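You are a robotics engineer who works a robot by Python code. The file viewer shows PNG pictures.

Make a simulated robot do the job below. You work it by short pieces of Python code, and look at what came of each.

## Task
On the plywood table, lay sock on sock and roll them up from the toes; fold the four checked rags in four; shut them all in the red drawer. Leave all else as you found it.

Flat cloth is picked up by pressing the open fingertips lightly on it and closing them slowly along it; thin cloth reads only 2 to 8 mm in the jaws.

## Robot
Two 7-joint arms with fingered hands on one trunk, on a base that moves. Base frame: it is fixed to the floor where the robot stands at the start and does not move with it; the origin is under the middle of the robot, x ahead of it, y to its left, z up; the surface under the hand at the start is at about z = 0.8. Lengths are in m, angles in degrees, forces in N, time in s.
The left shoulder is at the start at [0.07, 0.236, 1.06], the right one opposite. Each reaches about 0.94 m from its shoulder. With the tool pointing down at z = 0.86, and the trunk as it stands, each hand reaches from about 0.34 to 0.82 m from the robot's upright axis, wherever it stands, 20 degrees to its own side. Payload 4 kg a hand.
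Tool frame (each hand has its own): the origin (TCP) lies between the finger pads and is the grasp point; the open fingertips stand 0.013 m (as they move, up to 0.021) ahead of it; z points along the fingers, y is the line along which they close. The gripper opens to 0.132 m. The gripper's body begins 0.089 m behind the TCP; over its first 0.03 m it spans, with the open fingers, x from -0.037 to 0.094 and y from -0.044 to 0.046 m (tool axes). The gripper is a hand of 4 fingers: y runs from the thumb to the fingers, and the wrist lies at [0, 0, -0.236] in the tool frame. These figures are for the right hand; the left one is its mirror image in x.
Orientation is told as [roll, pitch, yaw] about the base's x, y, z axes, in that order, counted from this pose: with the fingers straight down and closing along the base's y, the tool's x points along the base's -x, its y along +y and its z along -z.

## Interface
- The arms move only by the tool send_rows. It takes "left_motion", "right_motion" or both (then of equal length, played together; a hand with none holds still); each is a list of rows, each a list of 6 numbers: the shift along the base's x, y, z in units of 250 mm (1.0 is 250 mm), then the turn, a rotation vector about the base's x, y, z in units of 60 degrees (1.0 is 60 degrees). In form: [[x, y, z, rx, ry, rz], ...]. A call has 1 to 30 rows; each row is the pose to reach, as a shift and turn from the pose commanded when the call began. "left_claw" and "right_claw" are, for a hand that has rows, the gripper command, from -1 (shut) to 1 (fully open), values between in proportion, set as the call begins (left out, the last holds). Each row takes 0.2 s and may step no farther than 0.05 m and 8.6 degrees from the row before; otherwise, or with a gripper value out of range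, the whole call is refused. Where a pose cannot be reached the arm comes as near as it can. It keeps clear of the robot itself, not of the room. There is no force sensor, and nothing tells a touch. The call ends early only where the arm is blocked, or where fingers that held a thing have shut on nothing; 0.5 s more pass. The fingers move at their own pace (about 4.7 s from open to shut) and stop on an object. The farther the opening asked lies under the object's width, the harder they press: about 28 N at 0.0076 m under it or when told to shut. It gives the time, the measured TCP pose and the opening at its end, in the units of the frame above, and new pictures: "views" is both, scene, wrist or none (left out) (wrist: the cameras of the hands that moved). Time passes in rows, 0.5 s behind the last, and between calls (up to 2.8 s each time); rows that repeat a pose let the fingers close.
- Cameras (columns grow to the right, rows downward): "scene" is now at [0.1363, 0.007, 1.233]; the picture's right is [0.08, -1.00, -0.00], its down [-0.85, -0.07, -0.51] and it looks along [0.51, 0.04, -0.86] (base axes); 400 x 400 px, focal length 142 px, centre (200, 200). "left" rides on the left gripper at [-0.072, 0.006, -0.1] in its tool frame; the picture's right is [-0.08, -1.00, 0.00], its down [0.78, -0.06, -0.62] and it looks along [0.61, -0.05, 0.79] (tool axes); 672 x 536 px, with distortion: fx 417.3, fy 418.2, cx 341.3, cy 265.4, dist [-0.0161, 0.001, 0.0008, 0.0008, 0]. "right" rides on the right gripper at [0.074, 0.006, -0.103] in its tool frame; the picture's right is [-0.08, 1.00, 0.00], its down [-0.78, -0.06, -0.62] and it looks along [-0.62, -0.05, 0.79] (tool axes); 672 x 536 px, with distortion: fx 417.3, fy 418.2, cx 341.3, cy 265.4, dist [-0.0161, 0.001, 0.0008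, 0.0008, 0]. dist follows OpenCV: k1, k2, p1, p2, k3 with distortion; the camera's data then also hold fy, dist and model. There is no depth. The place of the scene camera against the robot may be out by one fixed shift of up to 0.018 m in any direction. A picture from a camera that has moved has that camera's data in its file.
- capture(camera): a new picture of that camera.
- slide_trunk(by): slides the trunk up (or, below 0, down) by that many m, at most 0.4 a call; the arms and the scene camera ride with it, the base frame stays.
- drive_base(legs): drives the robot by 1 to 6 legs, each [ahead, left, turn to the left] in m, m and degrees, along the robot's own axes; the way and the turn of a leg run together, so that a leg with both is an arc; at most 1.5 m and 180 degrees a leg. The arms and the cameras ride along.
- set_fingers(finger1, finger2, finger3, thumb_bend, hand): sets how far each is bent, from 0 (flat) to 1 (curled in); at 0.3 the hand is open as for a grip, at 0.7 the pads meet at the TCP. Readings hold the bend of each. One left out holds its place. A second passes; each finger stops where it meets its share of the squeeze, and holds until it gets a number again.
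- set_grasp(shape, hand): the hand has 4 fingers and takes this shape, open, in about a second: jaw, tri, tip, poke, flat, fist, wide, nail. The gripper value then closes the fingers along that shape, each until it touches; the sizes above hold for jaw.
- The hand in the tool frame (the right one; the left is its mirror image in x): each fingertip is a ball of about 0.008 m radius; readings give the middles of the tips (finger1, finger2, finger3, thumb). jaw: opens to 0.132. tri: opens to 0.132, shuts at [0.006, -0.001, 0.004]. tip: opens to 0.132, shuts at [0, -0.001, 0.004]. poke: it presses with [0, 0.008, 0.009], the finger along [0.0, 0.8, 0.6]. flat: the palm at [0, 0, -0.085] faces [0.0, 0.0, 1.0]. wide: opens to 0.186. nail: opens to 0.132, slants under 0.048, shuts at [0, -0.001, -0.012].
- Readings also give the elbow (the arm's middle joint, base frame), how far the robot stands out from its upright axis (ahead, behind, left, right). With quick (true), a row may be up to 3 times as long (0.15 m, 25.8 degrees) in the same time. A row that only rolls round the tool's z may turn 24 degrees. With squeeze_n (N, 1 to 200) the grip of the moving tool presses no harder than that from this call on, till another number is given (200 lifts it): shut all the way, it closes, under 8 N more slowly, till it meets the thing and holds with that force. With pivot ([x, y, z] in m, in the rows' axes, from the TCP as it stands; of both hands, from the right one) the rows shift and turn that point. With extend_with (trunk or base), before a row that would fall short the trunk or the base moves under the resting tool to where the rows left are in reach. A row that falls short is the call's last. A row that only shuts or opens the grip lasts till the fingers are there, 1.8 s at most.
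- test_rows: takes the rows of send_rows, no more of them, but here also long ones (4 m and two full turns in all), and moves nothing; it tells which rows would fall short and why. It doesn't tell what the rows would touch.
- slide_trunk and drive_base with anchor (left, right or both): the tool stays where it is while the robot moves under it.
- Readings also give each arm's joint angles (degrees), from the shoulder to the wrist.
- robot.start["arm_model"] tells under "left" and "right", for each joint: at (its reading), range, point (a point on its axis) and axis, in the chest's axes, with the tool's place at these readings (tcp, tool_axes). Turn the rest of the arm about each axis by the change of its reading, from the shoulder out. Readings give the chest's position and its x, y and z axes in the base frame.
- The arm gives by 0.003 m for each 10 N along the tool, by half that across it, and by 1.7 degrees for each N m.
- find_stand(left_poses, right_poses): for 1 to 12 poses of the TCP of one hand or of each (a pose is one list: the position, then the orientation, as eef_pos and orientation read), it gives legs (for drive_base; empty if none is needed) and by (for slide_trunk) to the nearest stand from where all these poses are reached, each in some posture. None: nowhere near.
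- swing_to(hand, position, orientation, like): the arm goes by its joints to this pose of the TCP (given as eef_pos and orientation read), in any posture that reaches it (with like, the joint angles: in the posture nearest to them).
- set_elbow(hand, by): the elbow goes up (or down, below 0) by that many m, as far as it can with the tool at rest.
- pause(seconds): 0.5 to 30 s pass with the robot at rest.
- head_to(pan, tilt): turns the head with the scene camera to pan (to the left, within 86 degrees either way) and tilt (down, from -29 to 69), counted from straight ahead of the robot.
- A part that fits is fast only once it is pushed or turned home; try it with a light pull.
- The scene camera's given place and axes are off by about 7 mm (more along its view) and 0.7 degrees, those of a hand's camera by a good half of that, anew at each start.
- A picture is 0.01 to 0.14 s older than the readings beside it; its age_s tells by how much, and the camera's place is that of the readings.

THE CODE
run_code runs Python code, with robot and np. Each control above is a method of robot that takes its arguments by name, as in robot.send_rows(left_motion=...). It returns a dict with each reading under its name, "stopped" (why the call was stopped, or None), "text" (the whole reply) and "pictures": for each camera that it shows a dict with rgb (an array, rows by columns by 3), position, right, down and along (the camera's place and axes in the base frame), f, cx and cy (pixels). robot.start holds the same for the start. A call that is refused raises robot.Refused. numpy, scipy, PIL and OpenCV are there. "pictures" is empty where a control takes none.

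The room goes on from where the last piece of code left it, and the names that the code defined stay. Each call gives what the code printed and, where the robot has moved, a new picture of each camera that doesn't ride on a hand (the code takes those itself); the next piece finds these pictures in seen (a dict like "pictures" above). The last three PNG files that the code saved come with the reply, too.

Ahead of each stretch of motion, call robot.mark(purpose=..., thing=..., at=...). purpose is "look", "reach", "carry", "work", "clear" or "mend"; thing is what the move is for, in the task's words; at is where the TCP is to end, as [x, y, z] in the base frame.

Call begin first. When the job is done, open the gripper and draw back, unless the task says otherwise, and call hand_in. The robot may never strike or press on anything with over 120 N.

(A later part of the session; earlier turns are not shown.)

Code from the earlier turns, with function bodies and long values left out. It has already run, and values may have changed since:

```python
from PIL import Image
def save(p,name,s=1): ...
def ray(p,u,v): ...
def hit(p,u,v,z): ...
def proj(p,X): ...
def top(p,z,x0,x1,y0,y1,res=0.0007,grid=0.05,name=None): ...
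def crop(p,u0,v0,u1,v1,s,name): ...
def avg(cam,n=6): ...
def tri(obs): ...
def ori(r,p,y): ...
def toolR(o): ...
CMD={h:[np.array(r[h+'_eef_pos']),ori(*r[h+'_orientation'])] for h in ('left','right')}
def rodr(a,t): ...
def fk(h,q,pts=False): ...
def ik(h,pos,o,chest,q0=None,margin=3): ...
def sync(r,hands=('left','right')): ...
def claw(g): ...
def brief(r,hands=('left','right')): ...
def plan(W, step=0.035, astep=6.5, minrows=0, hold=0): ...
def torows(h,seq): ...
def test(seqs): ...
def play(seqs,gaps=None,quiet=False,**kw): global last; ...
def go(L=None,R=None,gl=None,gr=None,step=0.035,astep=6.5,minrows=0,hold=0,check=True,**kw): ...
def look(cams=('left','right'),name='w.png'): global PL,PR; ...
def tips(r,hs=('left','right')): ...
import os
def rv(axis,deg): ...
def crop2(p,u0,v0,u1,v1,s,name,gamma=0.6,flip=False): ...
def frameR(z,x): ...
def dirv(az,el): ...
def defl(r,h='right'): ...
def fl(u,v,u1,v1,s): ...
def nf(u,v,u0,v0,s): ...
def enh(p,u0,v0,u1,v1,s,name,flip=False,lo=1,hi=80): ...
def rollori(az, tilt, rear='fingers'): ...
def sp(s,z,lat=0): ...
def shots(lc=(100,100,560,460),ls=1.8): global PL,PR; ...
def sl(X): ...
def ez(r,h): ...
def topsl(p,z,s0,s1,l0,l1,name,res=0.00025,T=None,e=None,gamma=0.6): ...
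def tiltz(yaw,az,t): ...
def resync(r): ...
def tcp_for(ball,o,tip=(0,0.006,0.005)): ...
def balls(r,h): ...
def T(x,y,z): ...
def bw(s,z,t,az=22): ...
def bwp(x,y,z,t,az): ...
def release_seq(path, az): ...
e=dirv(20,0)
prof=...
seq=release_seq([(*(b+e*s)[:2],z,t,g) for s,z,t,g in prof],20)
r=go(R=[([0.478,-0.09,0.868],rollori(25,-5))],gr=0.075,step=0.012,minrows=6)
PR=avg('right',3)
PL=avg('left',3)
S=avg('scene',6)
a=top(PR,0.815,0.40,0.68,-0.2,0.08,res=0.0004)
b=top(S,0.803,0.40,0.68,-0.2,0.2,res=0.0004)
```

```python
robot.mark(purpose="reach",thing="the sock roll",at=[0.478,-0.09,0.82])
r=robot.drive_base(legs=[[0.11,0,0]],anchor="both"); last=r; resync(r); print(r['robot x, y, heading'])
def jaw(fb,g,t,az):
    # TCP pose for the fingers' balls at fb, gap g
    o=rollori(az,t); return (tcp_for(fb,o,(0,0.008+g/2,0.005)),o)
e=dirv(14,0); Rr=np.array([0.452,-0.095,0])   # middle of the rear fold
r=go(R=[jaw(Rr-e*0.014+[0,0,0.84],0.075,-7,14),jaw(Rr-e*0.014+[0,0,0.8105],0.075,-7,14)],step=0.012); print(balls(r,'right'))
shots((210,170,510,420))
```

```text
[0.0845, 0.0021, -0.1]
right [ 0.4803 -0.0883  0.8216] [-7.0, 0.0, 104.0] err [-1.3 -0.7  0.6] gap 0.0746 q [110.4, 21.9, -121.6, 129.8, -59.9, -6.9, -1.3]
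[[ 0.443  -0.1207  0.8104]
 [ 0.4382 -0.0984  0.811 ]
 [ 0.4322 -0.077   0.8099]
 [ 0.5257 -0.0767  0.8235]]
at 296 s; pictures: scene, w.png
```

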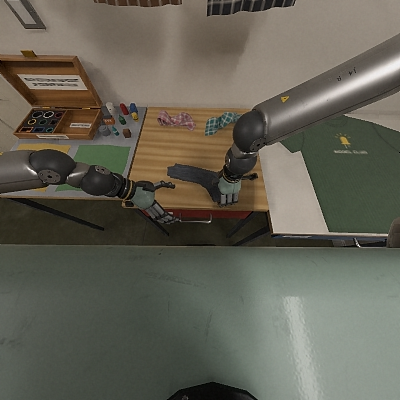

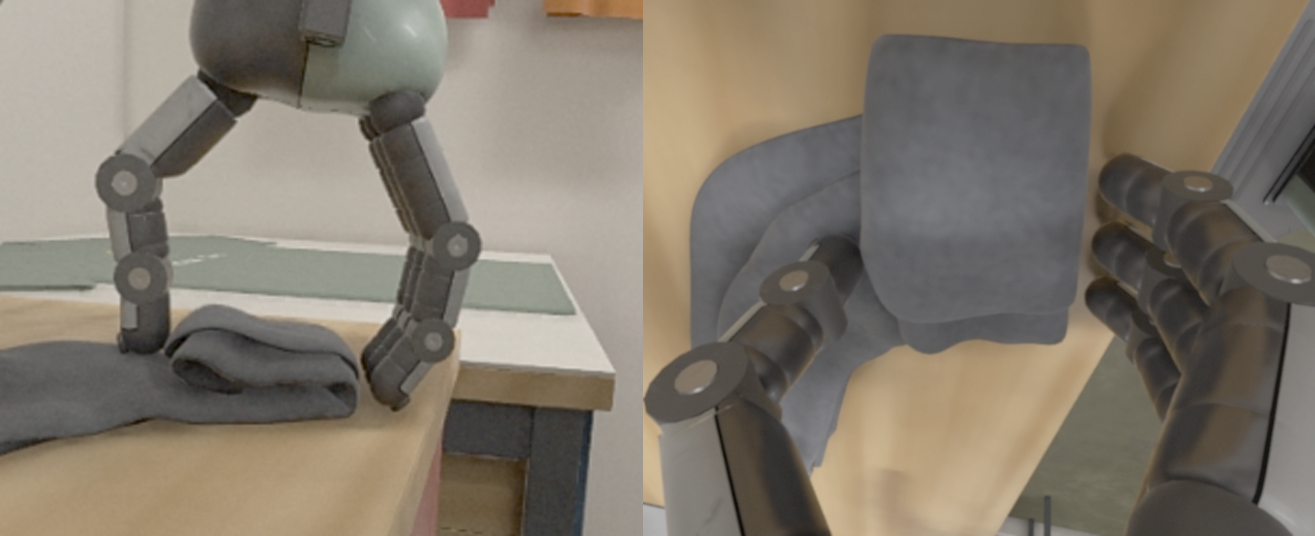

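```python
fb=Rr-e*0.013
r=go(R=[jaw(fb+[0,0,0.832],0.06,-16,14),jaw(fb+[0,0,0.828],0.035,-20,14),jaw(fb+[0,0,0.8108],0.026,-20,14)],gr=0.026,step=0.006); print(balls(r,'right'))
shots((210,170,510,420)); os.rename('w.png','a.png')
prof=[(0.001,0.811,-17,0.024),(0.004,0.812,-12,0.019),(0.008,0.815,-6,0.014),(0.011,0.818,0,0.009),(0.013,0.821,4,0.006),(0.013,0.822,5,0.006),(0.013,0.822,5,0.006),(0.013,0.822,5,0.006)]
seq=[jaw(fb+e*s+[0,0,z],g,t,14) for s,z,t,g in prof]
r=play({'right':seq},{'right':0.0},squeeze_n=8); print(balls(r,'right')); tips(r,['right'])
shots((210,170,510,420))
```

```text
right [ 0.4555 -0.0941  0.8231] [-19.9, 0.1, 104.2] err [-1.4 -0.3  0.4] gap 0.0266 q [109.9, 18.8, -124.0, 142.5, -62.7, -28.2, 12.7]
[[ 0.4437 -0.1207  0.8113]
 [ 0.4374 -0.0988  0.8115]
 [ 0.4332 -0.076   0.8107]
 [ 0.4758 -0.0893  0.8279]]
right [ 0.4616 -0.0922  0.8272] [5.2, -0.1, 103.8] err [-1.5  0.   1.2] gap 0.0 q [110.4, 21.3, -120.6, 124.2, -61.1, 8.5, -5.3]
[[ 0.4643 -0.1151  0.8231]
 [ 0.4532 -0.0945  0.8208]
 [ 0.457  -0.07    0.8231]
 [ 0.4716 -0.0889  0.8221]]
   right bend [0.72, 0.69, 0.74, 0.7] tips [[2.5, 4.3], [8.1, 7.2], [-1.2, 4.0], [-10.9, 4.1]]
at 302 s; pictures: scene, a.png, w.png
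```

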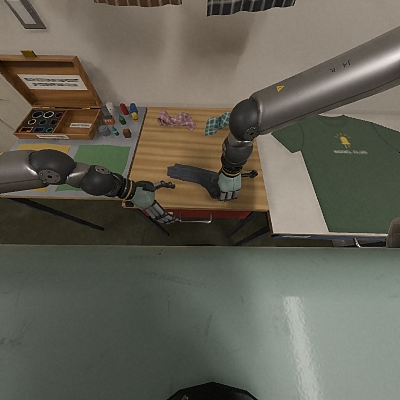

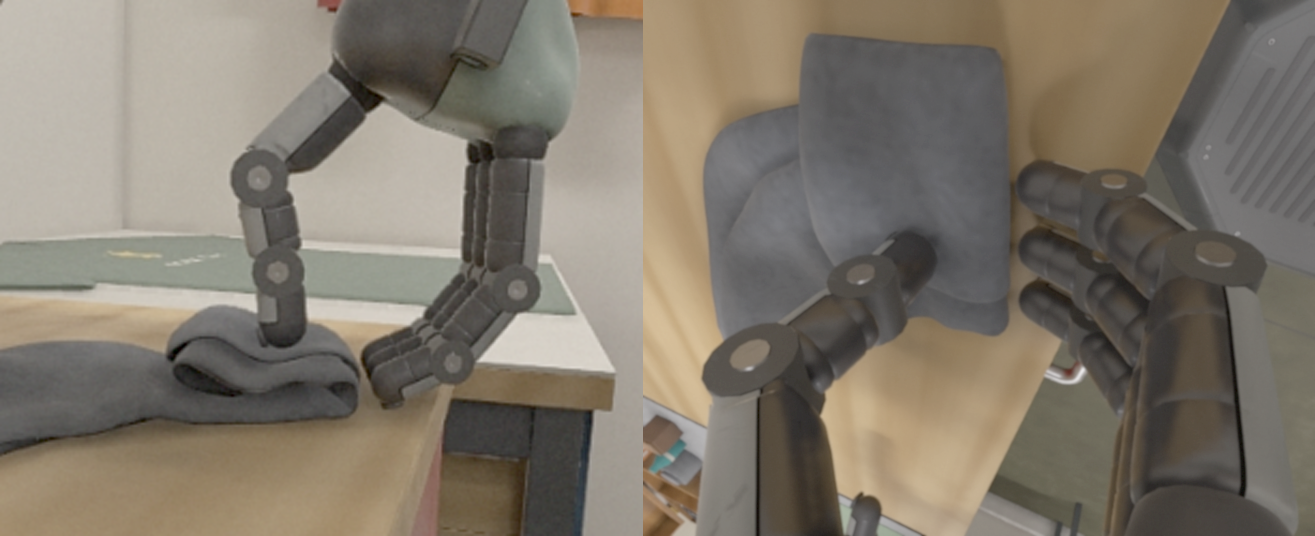

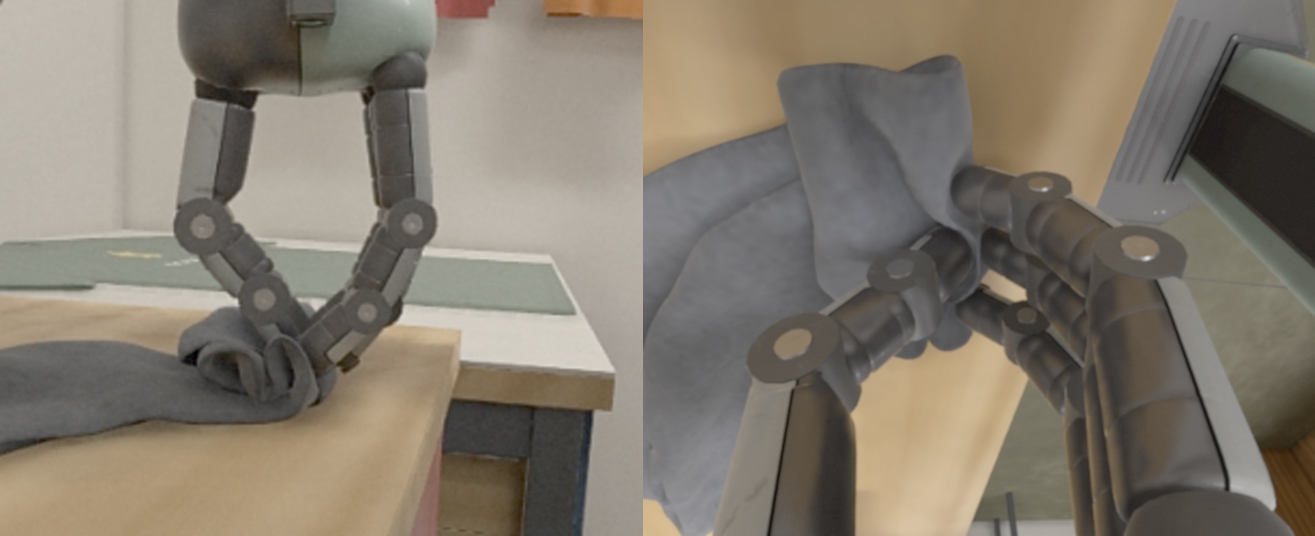

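```python
robot.mark(purpose="work",thing="roll the socks up from the toes",at=[0.52,-0.06,0.84])
r=go(R=[jaw([0.456,-0.094,0.845],0.003,5,17),jaw([0.468,-0.089,0.862],0.003,8,24),jaw([0.497,-0.074,0.857],0.003,20,35),jaw([0.516,-0.060,0.841],0.003,32,40)],step=0.008,astep=5); print(balls(r,'right')); tips(r,['right'])
shots((240,150,540,400))
```

```text
right [ 0.5231 -0.0537  0.8408] [32.2, -0.3, 130.0] err [-1.1 -0.6  0.6] gap 0.0 q [109.5, -11.5, -134.5, 78.8, -73.8, 50.4, -55.0]
[[ 0.5353 -0.0733  0.8376]
 [ 0.5135 -0.0614  0.8389]
 [ 0.508  -0.0361  0.8351]
 [ 0.5274 -0.05    0.8323]]
   right bend [0.73, 0.68, 0.74, 0.7] tips [[1.1, 4.3], [9.4, 8.2], [-2.9, 5.1], [-9.3, 4.2]]
at 305 s; pictures: scene, w.png
```

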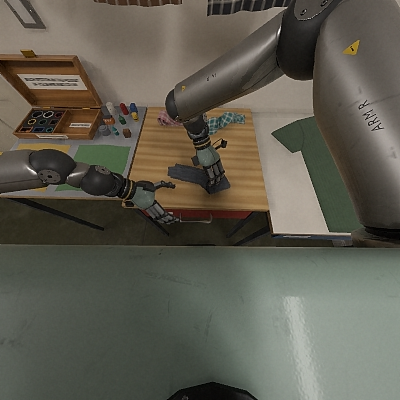

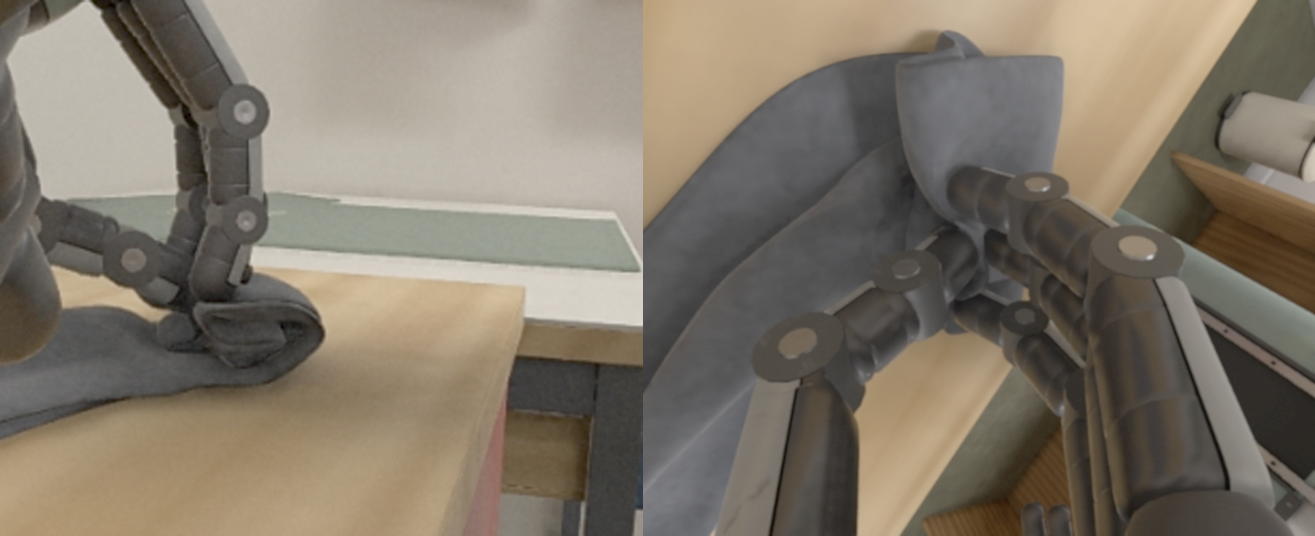

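```python
def release(b,az,z0,zend,g=0.04):
    e=dirv(az,0)
    prof=[(0.0,0.001,26,0.003),(0.001,0.002,19,0.006),(0.002,0.003,11,0.011),(0.003,0.004,3,0.017),(0.004,0.004,-4,0.022),(0.005,0.003,-10,0.028),(0.006,0.0,-14,0.034)]
    seq=[jaw(np.array([b[0],b[1],z0+dz])+e*s,gg,t,az) for s,dz,t,gg in prof]
    seq+=[jaw(np.array([b[0],b[1],z0+(zend-z0)*k/2])+e*0.006,g,-16,az) for k in (1,2)]
    return play({'right':seq},{'right':g})
r=release([0.516,-0.060],40,0.841,0.831)
r=go(R=[([0.515,-0.055,0.885],rollori(42,-8))],L=[([0.44,0.13,0.86],rv([0,0,1],22)*CMD['left'][1])],step=0.014)
PR=avg('right',3);PL=avg('left',3);S=avg('scene',6)
a=top(PR,0.82,0.42,0.70,-0.18,0.10,res=0.0004); b=top(S,0.803,0.42,0.70,-0.2,0.2,res=0.0004)
Image.fromarray((255*(np.hstack([a[:699],b[:699]])/255.)**0.65).astype(np.uint8)).save('a.png')
crop2(PL,220,160,520,360,3.3,'b.png',0.55,True)
```

```text
right [ 0.539  -0.0404  0.8435] [-16.0, 0.0, 130.2] err [-1.2 -0.7 -0. ] gap 0.0406 q [113.0, 21.9, -122.5, 123.8, -50.4, -8.2, -33.1]
left hand would fall short: row 2, 3, 4 (row 2: joint 4 at its end (1 is at the shoulder); short by 0.007 m and 5.0 degrees; the last pose is in reach with the trunk moved by 0.05 m; with extend_with the robot looks for a place from which the rows are in reach)
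Traceback (most recent call last):
  File "code99", line 9, in <module>
    r=go(R=[([0.515,-0.055,0.885],rollori(42,-8))],L=[([0.44,0.13,0.86],rv([0,0,1],22)*CMD['left'][1])],step=0.014)
  File "code7", line 60, in go
    if 'would fall short' in t: print(t); raise RuntimeError('unreachable')
                                          ^^^^^^^^^^^^^^^^^^^^^^^^^^^^^^^^^
RuntimeError: unreachable
at 307 s; pictures: scene
```

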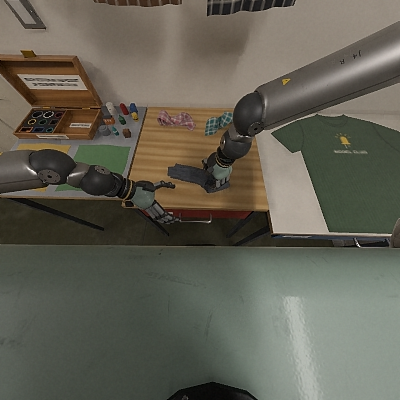

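```python
print(CMD['right'][0], CMD['left'][0])
r=go(R=[([0.522,-0.052,0.885],rollori(42,-8))],step=0.014)
PR=avg('right',3);PL=avg('left',3);S=avg('scene',6)
a=top(PR,0.82,0.42,0.70,-0.18,0.10,res=0.0004); b=top(S,0.803,0.42,0.70,-0.2,0.2,res=0.0004)
Image.fromarray((255*(np.hstack([a[:699],b[:699]])/255.)**0.65).astype(np.uint8)).save('a.png')
crop2(PL,320,180,560,340,4,'b.png',0.55,True)
```

```text
[ 0.54015885 -0.03972832  0.84352415] [0.4141 0.1102 0.8496]
right [ 0.5203 -0.0531  0.8856] [-8.2, 0.0, 132.1] err [-1.7 -1.1  0.6] gap 0.0406 q [118.8, 21.4, -118.9, 123.8, -56.5, 5.9, -32.5]
at 308 s; pictures: scene, a.png, b.png
```

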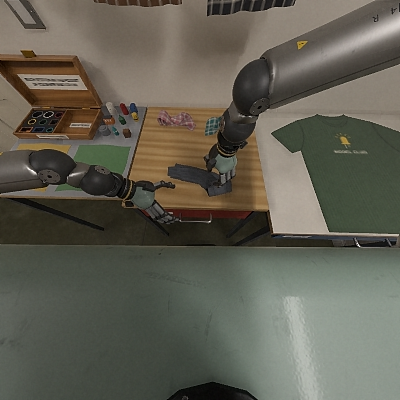

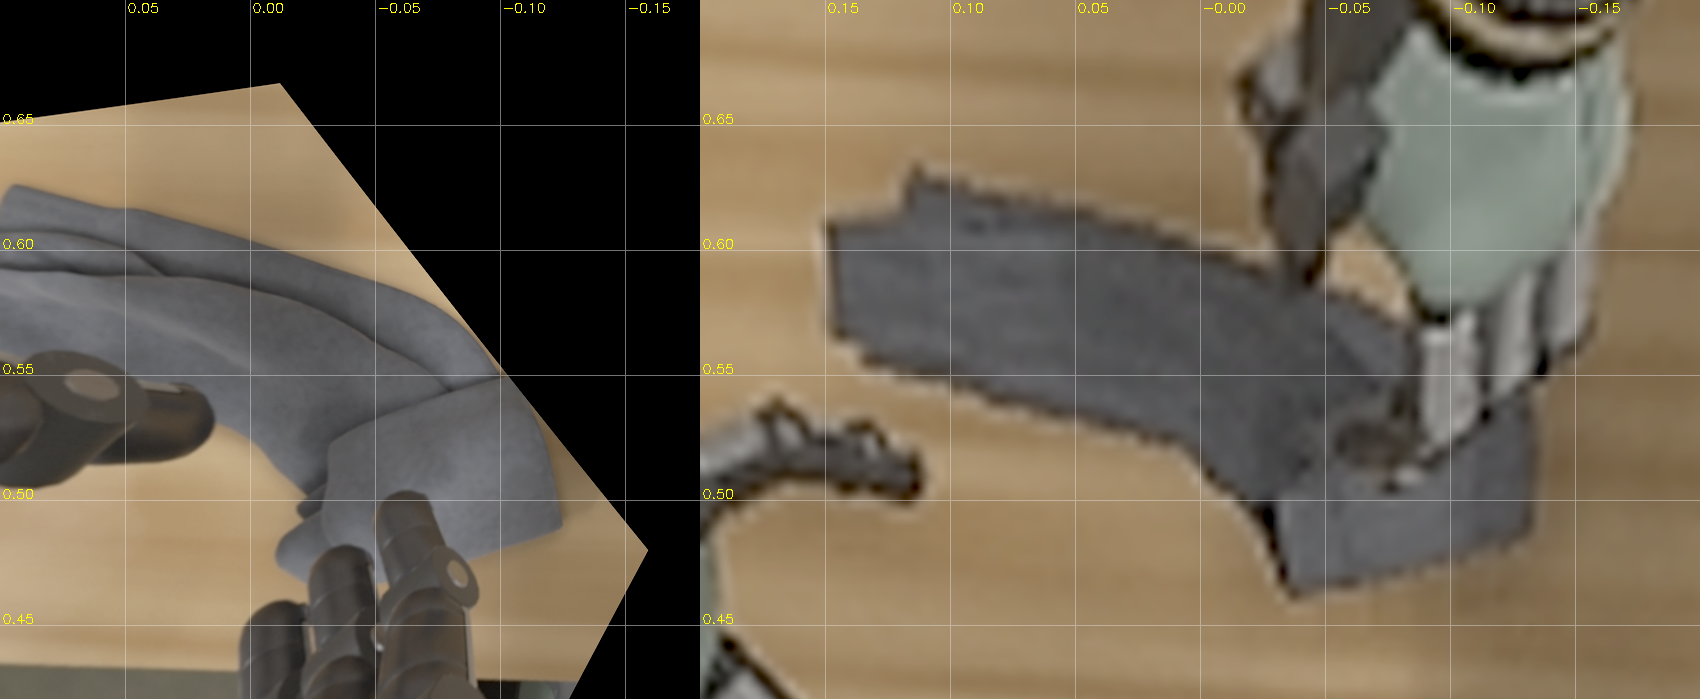

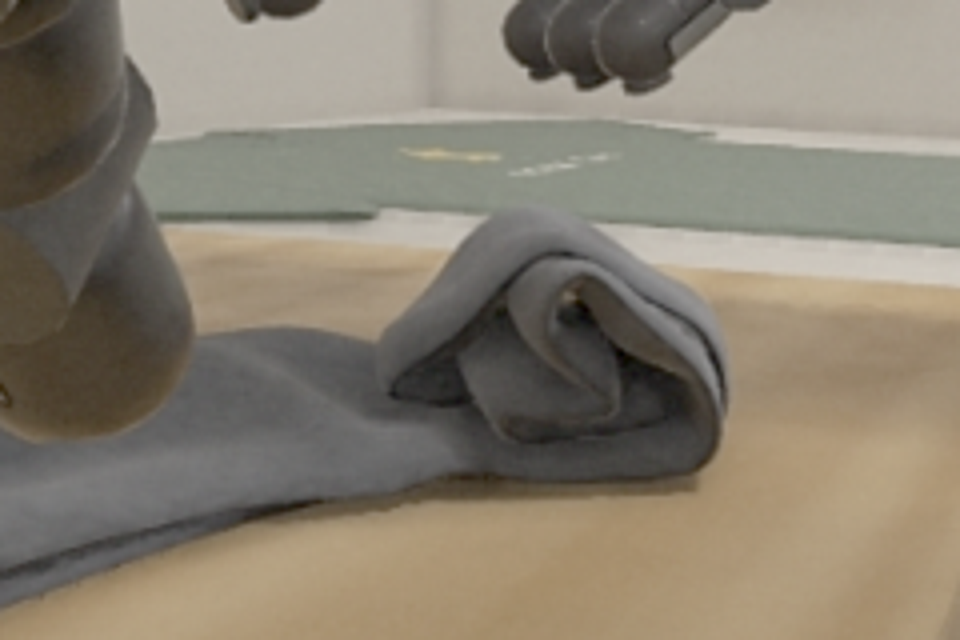

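```python
az0=20; e=dirv(az0,0); Rr=np.array([0.478,-0.092,0]); fb=Rr-e*0.013
flip4=[jaw([0.492,-0.088,0.85],0.003,5,28),jaw([0.520,-0.062,0.872],0.003,10,46),jaw([0.550,-0.032,0.866],0.003,18,62),jaw([0.563,-0.014,0.848],0.003,24,70)]
print(test(plan({'right':[jaw(fb+[0,0,0.8108],0.03,-22,az0)]+flip4},step=0.012)))
robot.mark(purpose="reach",thing="the sock roll",at=[0.485,-0.09,0.824])
r=go(R=[jaw(fb+[0,0,0.852],0.035,-20,az0+4),jaw(fb+[0,0,0.8108],0.03,-22,az0)],gr=0.03,step=[0.014,0.009]); print(balls(r,'right'))
shots((280,170,560,400))
```

```text
every row is in reach
right [ 0.4831 -0.0911  0.8248] [-21.9, 0.0, 110.2] err [-1.  -1.3  0.7] gap 0.0302 q [110.7, 23.2, -126.0, 139.6, -56.8, -29.1, -2.3]
[[ 0.4722 -0.1199  0.811 ]
 [ 0.4644 -0.0979  0.8123]
 [ 0.4568 -0.0766  0.8112]
 [ 0.5059 -0.083   0.8302]]
at 311 s; pictures: scene, w.png
```

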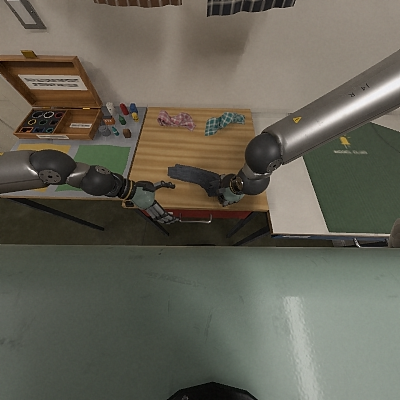

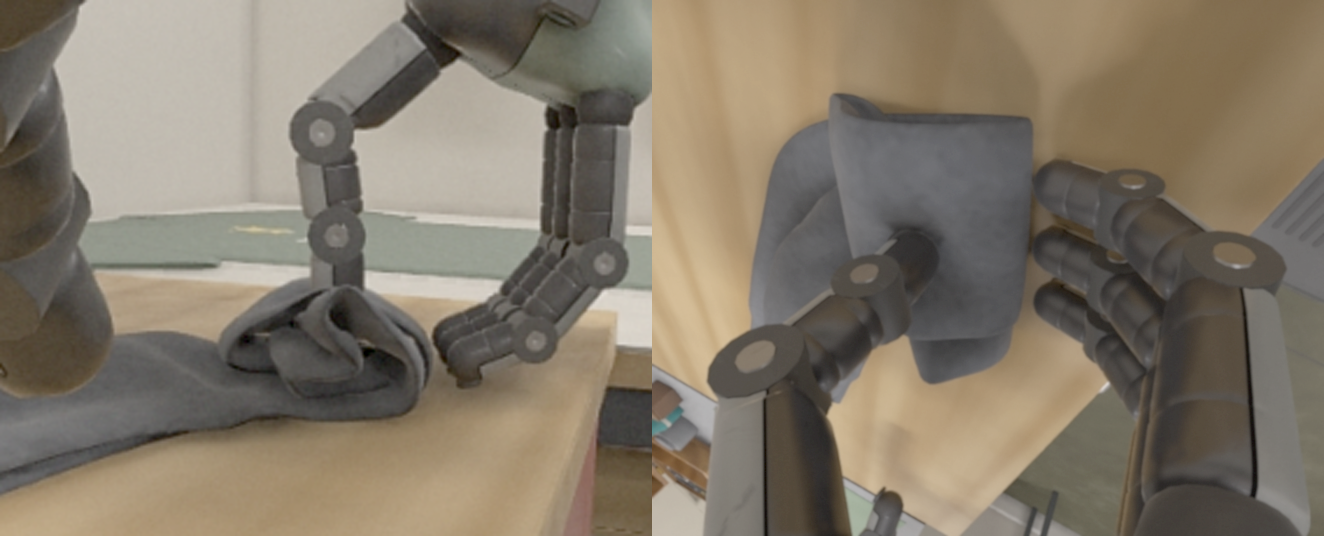

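```python
shots()
ps=avg('scene',3); save(ps,'s.png',2.2)
```

```text
at 311 s; pictures: w.png, s.png
```

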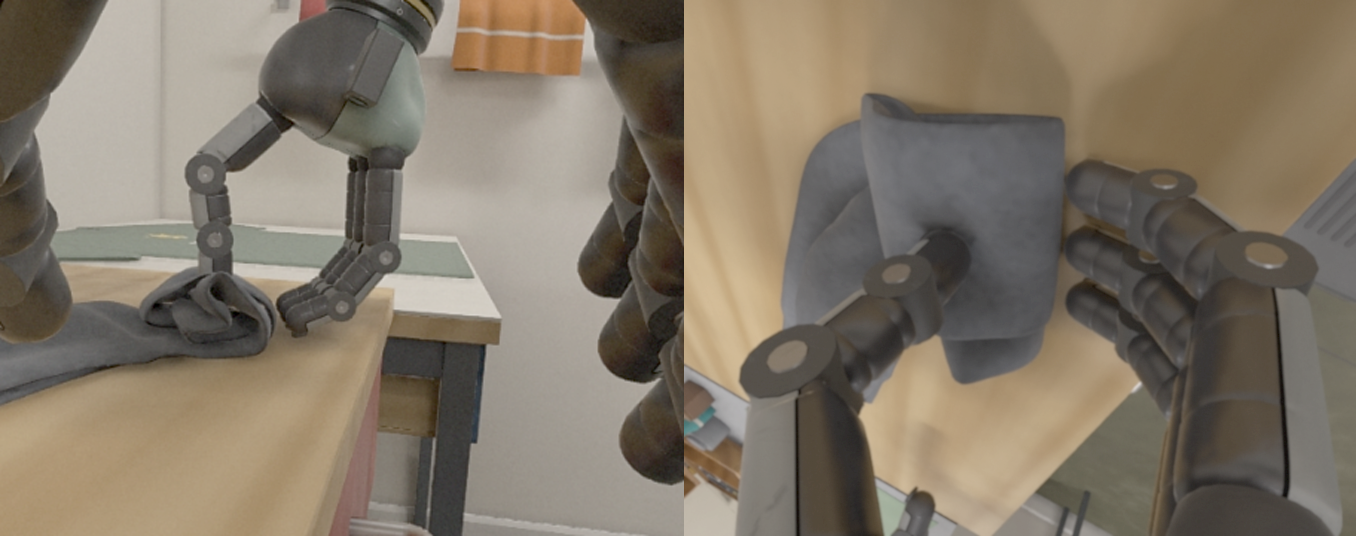

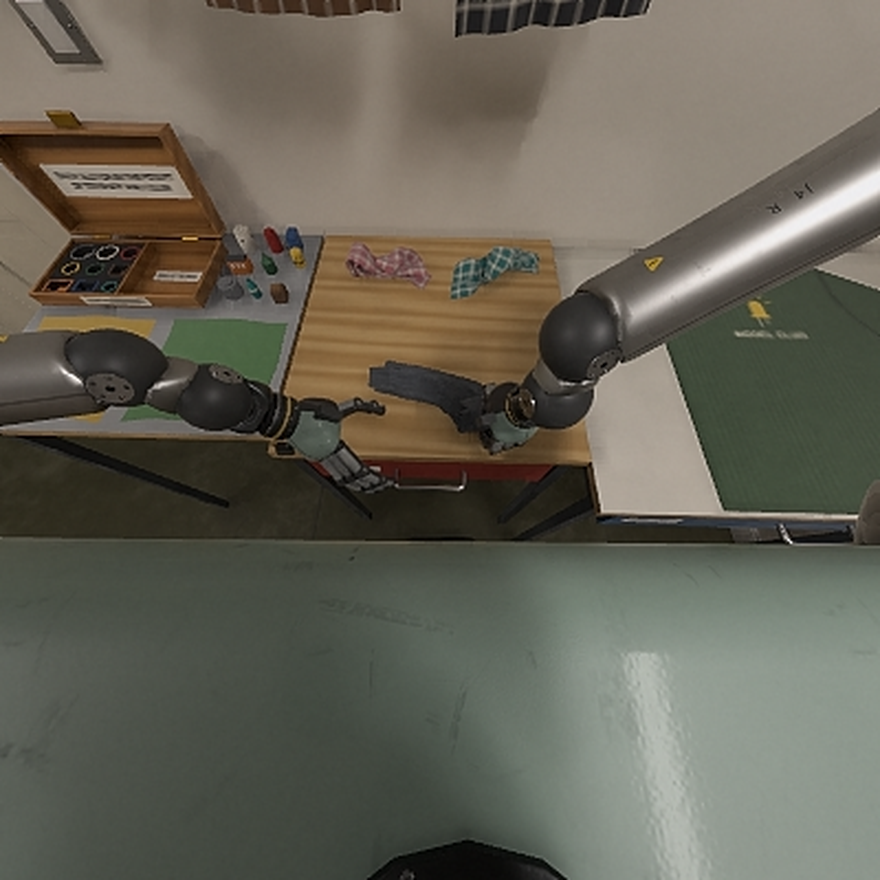

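```python
robot.mark(purpose='work',thing='socks: roll them up',at=[0.567,-0.004,0.849])
prof=[(0.001,0.811,-17,0.024),(0.004,0.812,-12,0.019),(0.008,0.815,-6,0.014),(0.011,0.818,0,0.009),(0.013,0.821,4,0.006)]+[(0.013,0.822,5,0.006)]*2
seq=[jaw(fb+e*s+[0,0,z],g,t,az0) for s,z,t,g in prof]
r=play({'right':seq},{'right':0.0},squeeze_n=8)
print(defl(r)); tips(r,['right'])
shots()
```

```text
right [ 0.4885 -0.0883  0.8288] [4.8, 0.1, 110.1] err [-0.2 -0.2  2.8] gap 0.0003 q [111.5, 19.2, -122.4, 119.2, -59.9, 10.7, -14.3]
2.331980165129964
   right bend [0.72, 0.71, 0.72, 0.66] tips [[2.2, 5.1], [3.7, 6.8], [1.3, 6.3], [-16.8, 4.3]]
at 313 s; pictures: scene, w.png
```

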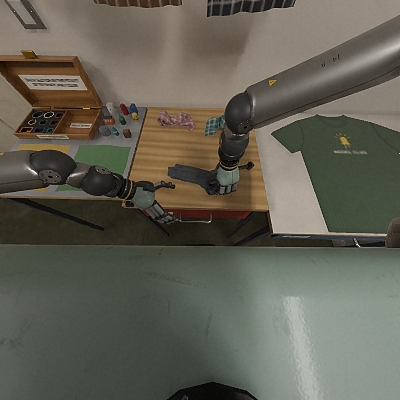

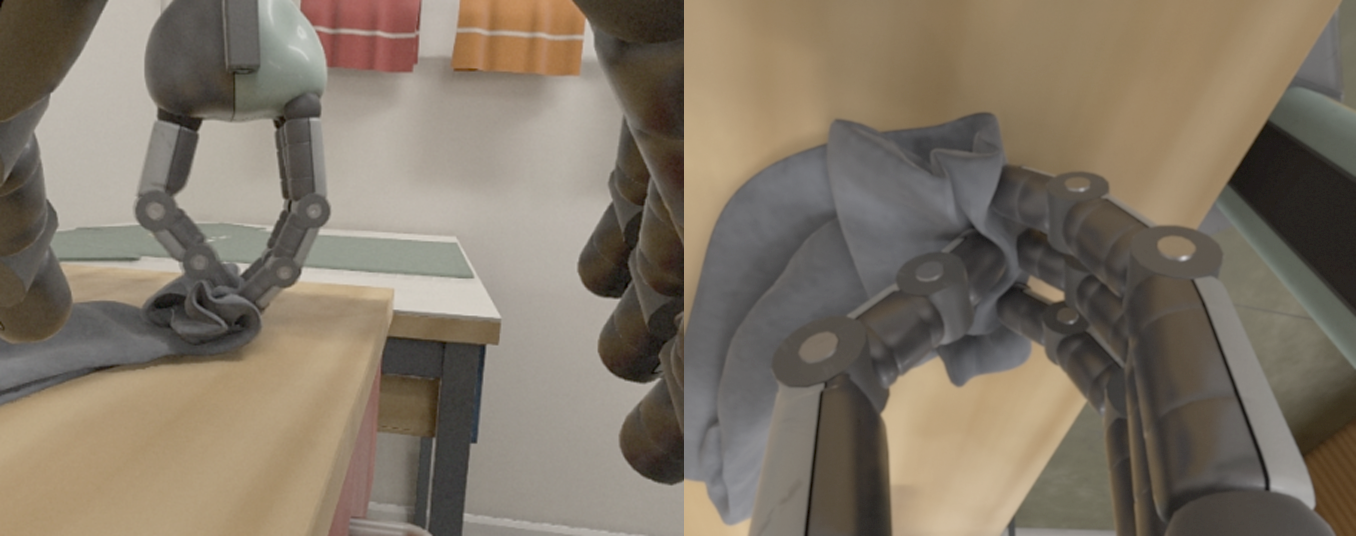

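```python
r=go(R=flip4[:2],step=0.009,astep=5)
print(defl(r)); tips(r,['right'])
shots()
```

```text
right [ 0.5257 -0.0546  0.8754] [9.7, -0.1, 135.8] err [-1.4  0.   0.1] gap 0.0 q [117.9, 8.5, -122.3, 106.8, -62.7, 26.0, -42.3]
1.3185959077355738
   right bend [0.74, 0.7, 0.74, 0.67] tips [[-1.1, 3.7], [5.9, 6.3], [-3.6, 3.8], [-13.0, 3.4]]
at 316 s; pictures: scene, w.png
```

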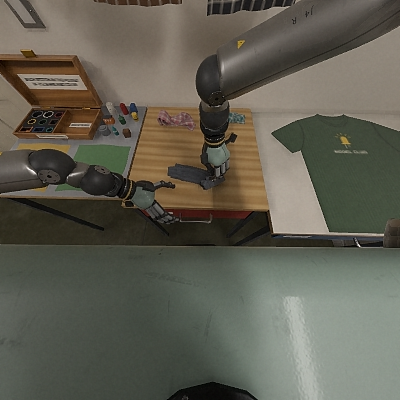

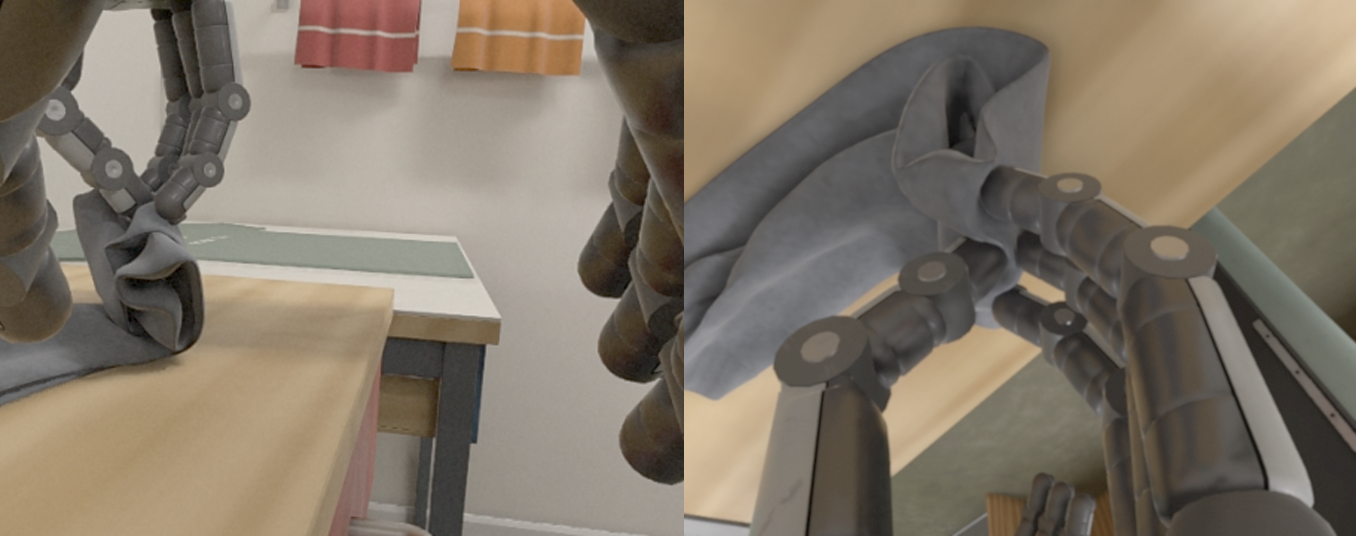

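```python
r=go(R=flip4[2:],step=0.009,astep=5)
print(defl(r)); tips(r,['right'])
shots()
```

```text
right [ 0.5659 -0.0048  0.8488] [24.3, -0.2, 159.9] err [-0.8 -0.9  0.1] gap 0.0 q [113.2, -19.2, -133.5, 76.6, -70.8, 41.6, -75.9]
1.9306922044168873
   right bend [0.74, 0.7, 0.74, 0.67] tips [[-1.1, 3.7], [5.9, 6.3], [-3.9, 3.2], [-12.3, 3.3]]
at 320 s; pictures: scene, w.png
```

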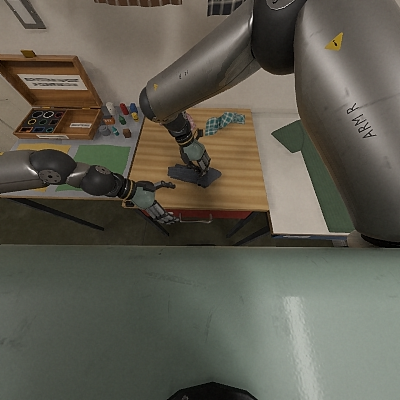

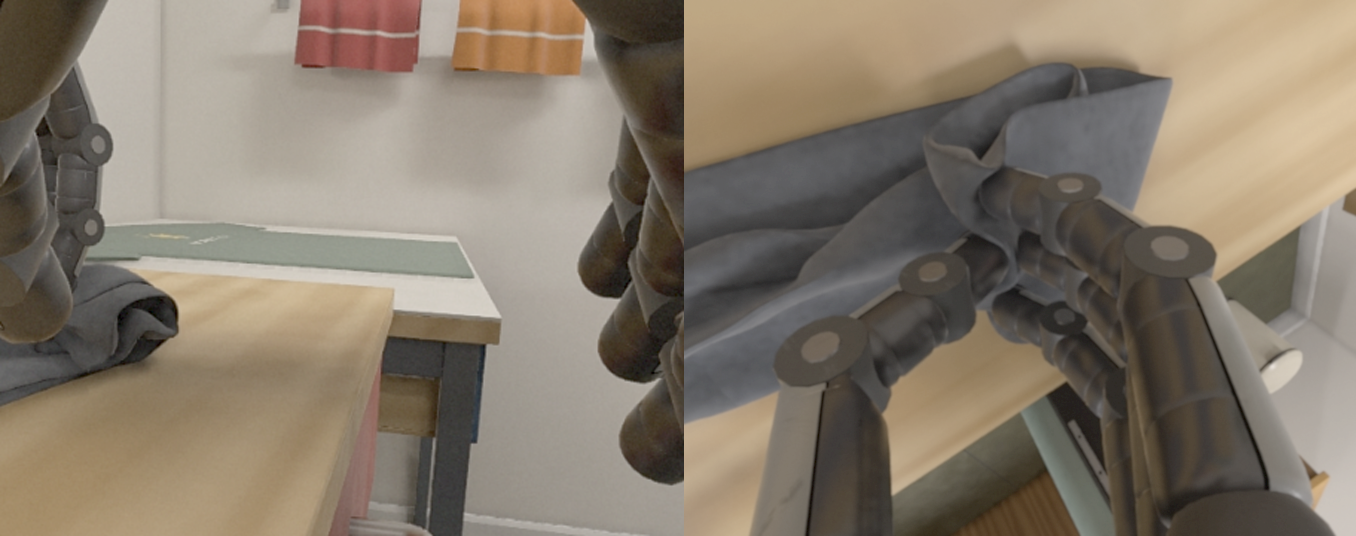

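```python
robot.mark(purpose='clear',thing='socks: roll them up',at=[0.56,-0.02,0.89])
r=release([0.563,-0.014],70,0.848,0.836)
print(defl(r)); tips(r,['right'])
shots()
```

```text
right [0.5728 0.0156 0.8491] [-15.8, -0.1, 159.8] err [-1.  -0.   0.6] gap 0.0397 q [111.1, 16.8, -121.1, 109.8, -45.3, 5.1, -67.4]
1.2462551464943146
   right bend [0.58, 0.58, 0.58, 0.58] tips [[29.0, 4.9], [27.8, 5.3], [27.4, 6.1], [-30.8, 3.9]]
at 322 s; pictures: scene, w.png
```

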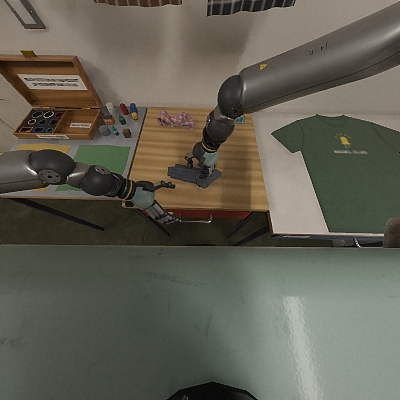

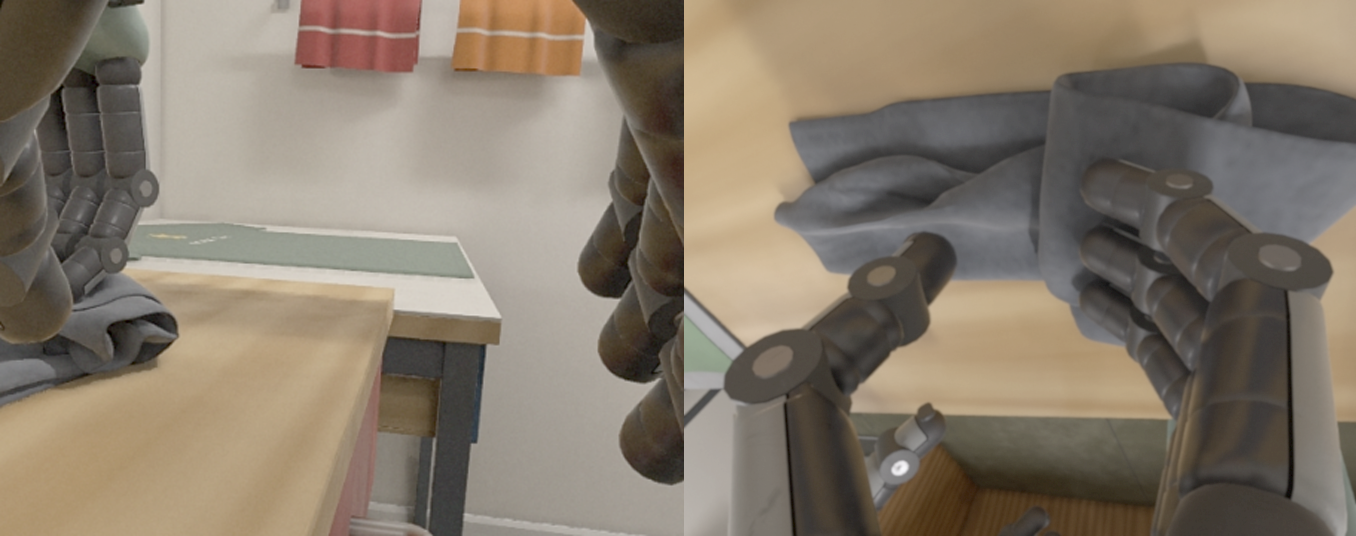

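```python
robot.mark(purpose='reach',thing='socks: rear of the roll',at=[0.553,-0.05,0.885])
r=go(R=[(CMD['right'][0]+[-0.002,-0.006,0.028],None),([0.553,-0.05,0.888],rollori(65,-8))],step=0.02,astep=5)
shots()
ps=avg('scene',3)
top(PR,0.825,0.45,0.70,-0.17,0.19,res=0.0005,name='t.png')
crop2(ps,150,140,250,210,8,'s.png',gamma=0.6)
```

```text
right [ 0.5523 -0.0505  0.8881] [-8.1, -0.2, 155.1] err [-0.7 -0.5  0.1] gap 0.0397 q [118.9, 21.6, -121.4, 116.3, -53.2, 11.8, -62.0]
at 323 s; pictures: scene, w.png, t.png, s.png
```

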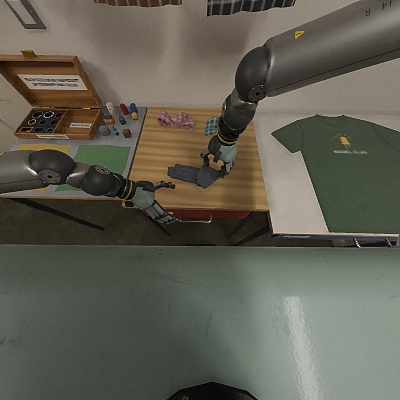

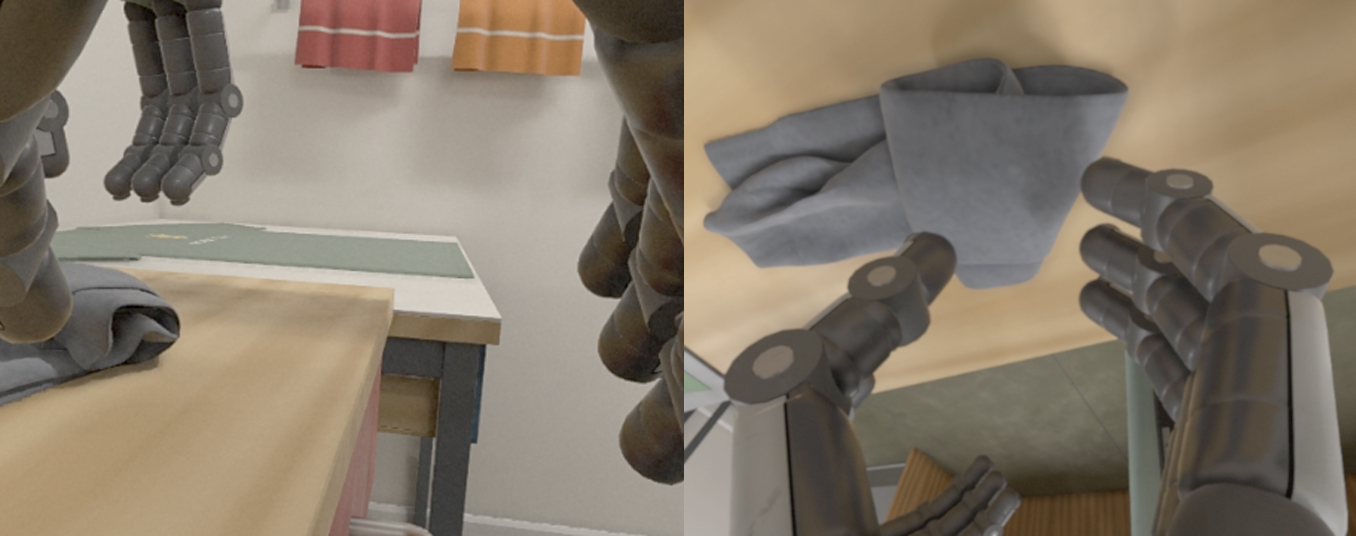

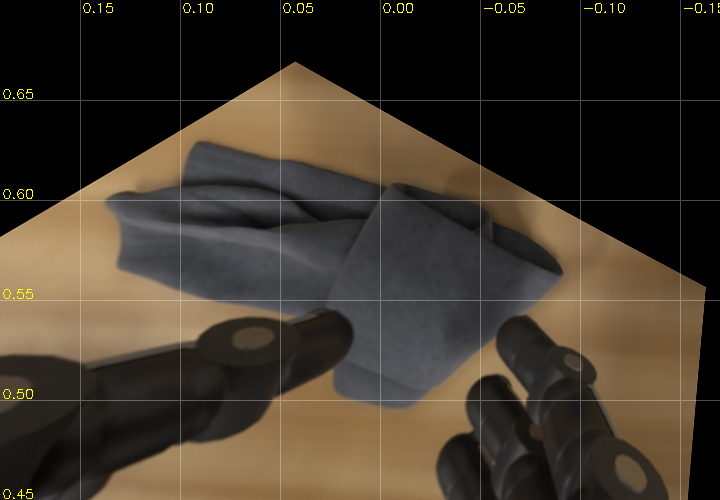

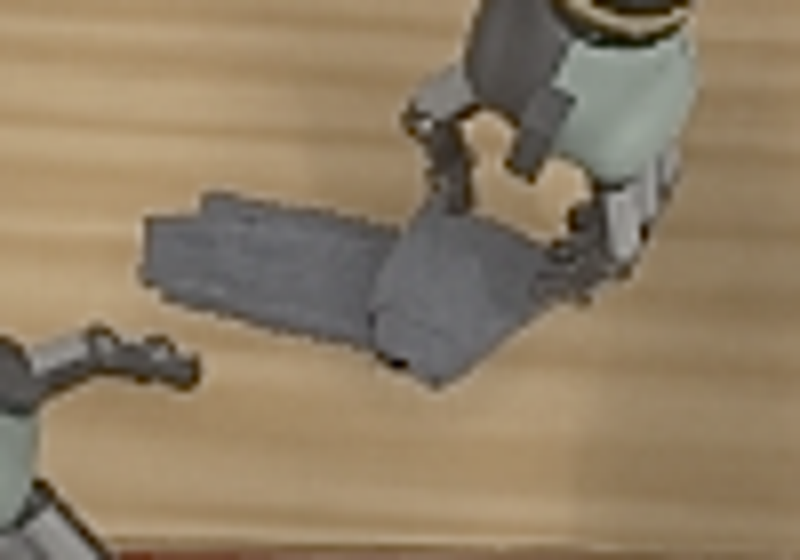

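```python
for (u,v) in [(1128-684,88),(1080-684,190),(1040-684,263),(1030-684,282),(880-684,92),(905-684,200),(935-684,245)]:
    print((u,v),hit(PR,u,v,0.815)[:2],hit(PR,u,v,0.825)[:2],hit(PR,u,v,0.835)[:2])
for (u,v) in [(705-684,145),(705-684,218),(760-684,265),(728-684,190),(880-684,95),(865-684,262)]:
    print((u,v),hit(PR,u,v,0.806)[:2],hit(PR,u,v,0.812)[:2])
az0=52; e=dirv(az0,0)
fb=np.array([0.531,-0.068,0.])
w0=[jaw(fb+[0,0,0.845]-e*0.004,0.035,-18,az0),jaw(fb+[0,0,0.812],0.03,-22,az0)]
flip5=[jaw([0.549,-0.040,0.853],0.003,5,56),jaw([0.567,0.000,0.876],0.003,10,64),jaw([0.578,0.045,0.870],0.003,17,72),jaw([0.583,0.068,0.848],0.003,22,77)]
s=plan({'right':w0+flip5},0.02,6)
print(test(s))
```

```text
(444, 88) [ 0.56039543 -0.09084927] [ 0.56325941 -0.09140998] [ 0.56612339 -0.09197069]
(396, 190) [ 0.5278221  -0.05519664] [ 0.53255918 -0.05780753] [ 0.53729627 -0.06041842]
(356, 263) [ 0.49727782 -0.01764551] [ 0.50377133 -0.02241575] [ 0.51026484 -0.02718599]
(346, 282) [ 0.48761559 -0.00608821] [ 0.49466473 -0.01152305] [ 0.50171386 -0.01695788]
(196, 92) [0.60644224 0.00172594] [ 0.60665833 -0.00415824] [ 0.60687441 -0.01004242]
(221, 200) [0.56003973 0.02639329] [0.56292416 0.01909062] [0.5658086  0.01178796]
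(251, 245) [0.53081368 0.02921426] [0.53537874 0.02174938] [0.53994379 0.0142845 ]
(21, 145) [0.63123619 0.11266112] [0.6305461  0.10566513]
(21, 218) [0.60248795 0.15789308] [0.60274094 0.14941326]
(76, 265) [0.56216925 0.15558097] [0.56374489 0.147177  ]
(44, 190) [0.6078863 0.1252735] [0.6079622  0.11786376]
(196, 95) [0.60524593 0.0079302 ] [0.60540845 0.00436988]
(181, 262) [0.53451786 0.08512887] [0.5370006  0.07903607]
right hand would fall short: row 16 (row 16: joint 2, 5 at its end (1 is at the shoulder); short by 0.021 m and 4.0 degrees; no clear posture reaches the last pose from here; it does with the base 0.1 m ahead and 0.0 to the left; it does with the tool turned by [15.0, -3.0, 0.0] degrees about the base axes; with extend_with the robot looks for a place from which the rows are in reach)
at 323 s; pictures: scene
```

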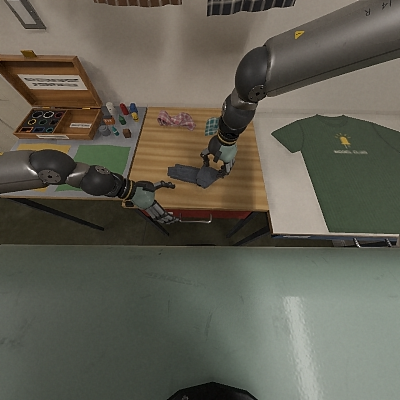

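```python
for t in (16,13,10,6):
    flip5=[jaw([0.549,-0.040,0.853],0.003,4,56),jaw([0.567,0.000,0.876],0.003,7,64),jaw([0.578,0.045,0.870],0.003,t-2,72),jaw([0.583,0.066,0.848],0.003,t,76)]
    s=plan({'right':w0+flip5},0.02,6)
    print(t,test(s)[:200])
```

```text
16 every row is in reach
13 every row is in reach
10 every row is in reach
6 every row is in reach
at 323 s; pictures: scene
```

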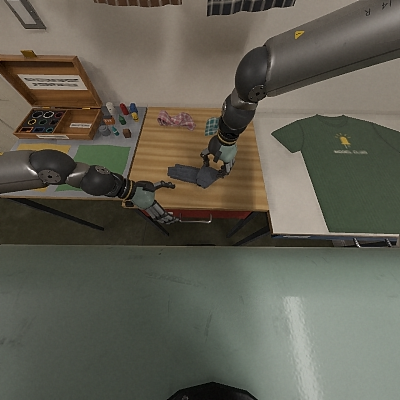

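```python
az0=47; e=dirv(az0,0)
fb=np.array([0.5225,-0.0675,0.])
w0=[jaw(fb+[0,0,0.845]-e*0.004,0.035,-18,az0),jaw(fb+[0,0,0.812],0.032,-22,az0)]
robot.mark(purpose='reach',thing='socks: rear of the roll',at=list(np.round(w0[-1][0],3)))
r=go(R=w0,gr=0.032,step=[0.015,0.008],astep=5)
print(defl(r),balls(r,'right'))
shots()
```

```text
right [ 0.5354 -0.0539  0.8258] [-22.0, 0.2, 137.0] err [-1.  -1.3  0.2] gap 0.0326 q [109.1, 29.5, -124.9, 127.7, -44.3, -17.1, -47.0]
1.9933281493069612 [[ 0.5384 -0.0842  0.813 ]
 [ 0.5217 -0.0691  0.812 ]
 [ 0.5048 -0.0527  0.8117]
 [ 0.552  -0.0358  0.8322]]
at 326 s; pictures: scene, w.png
```

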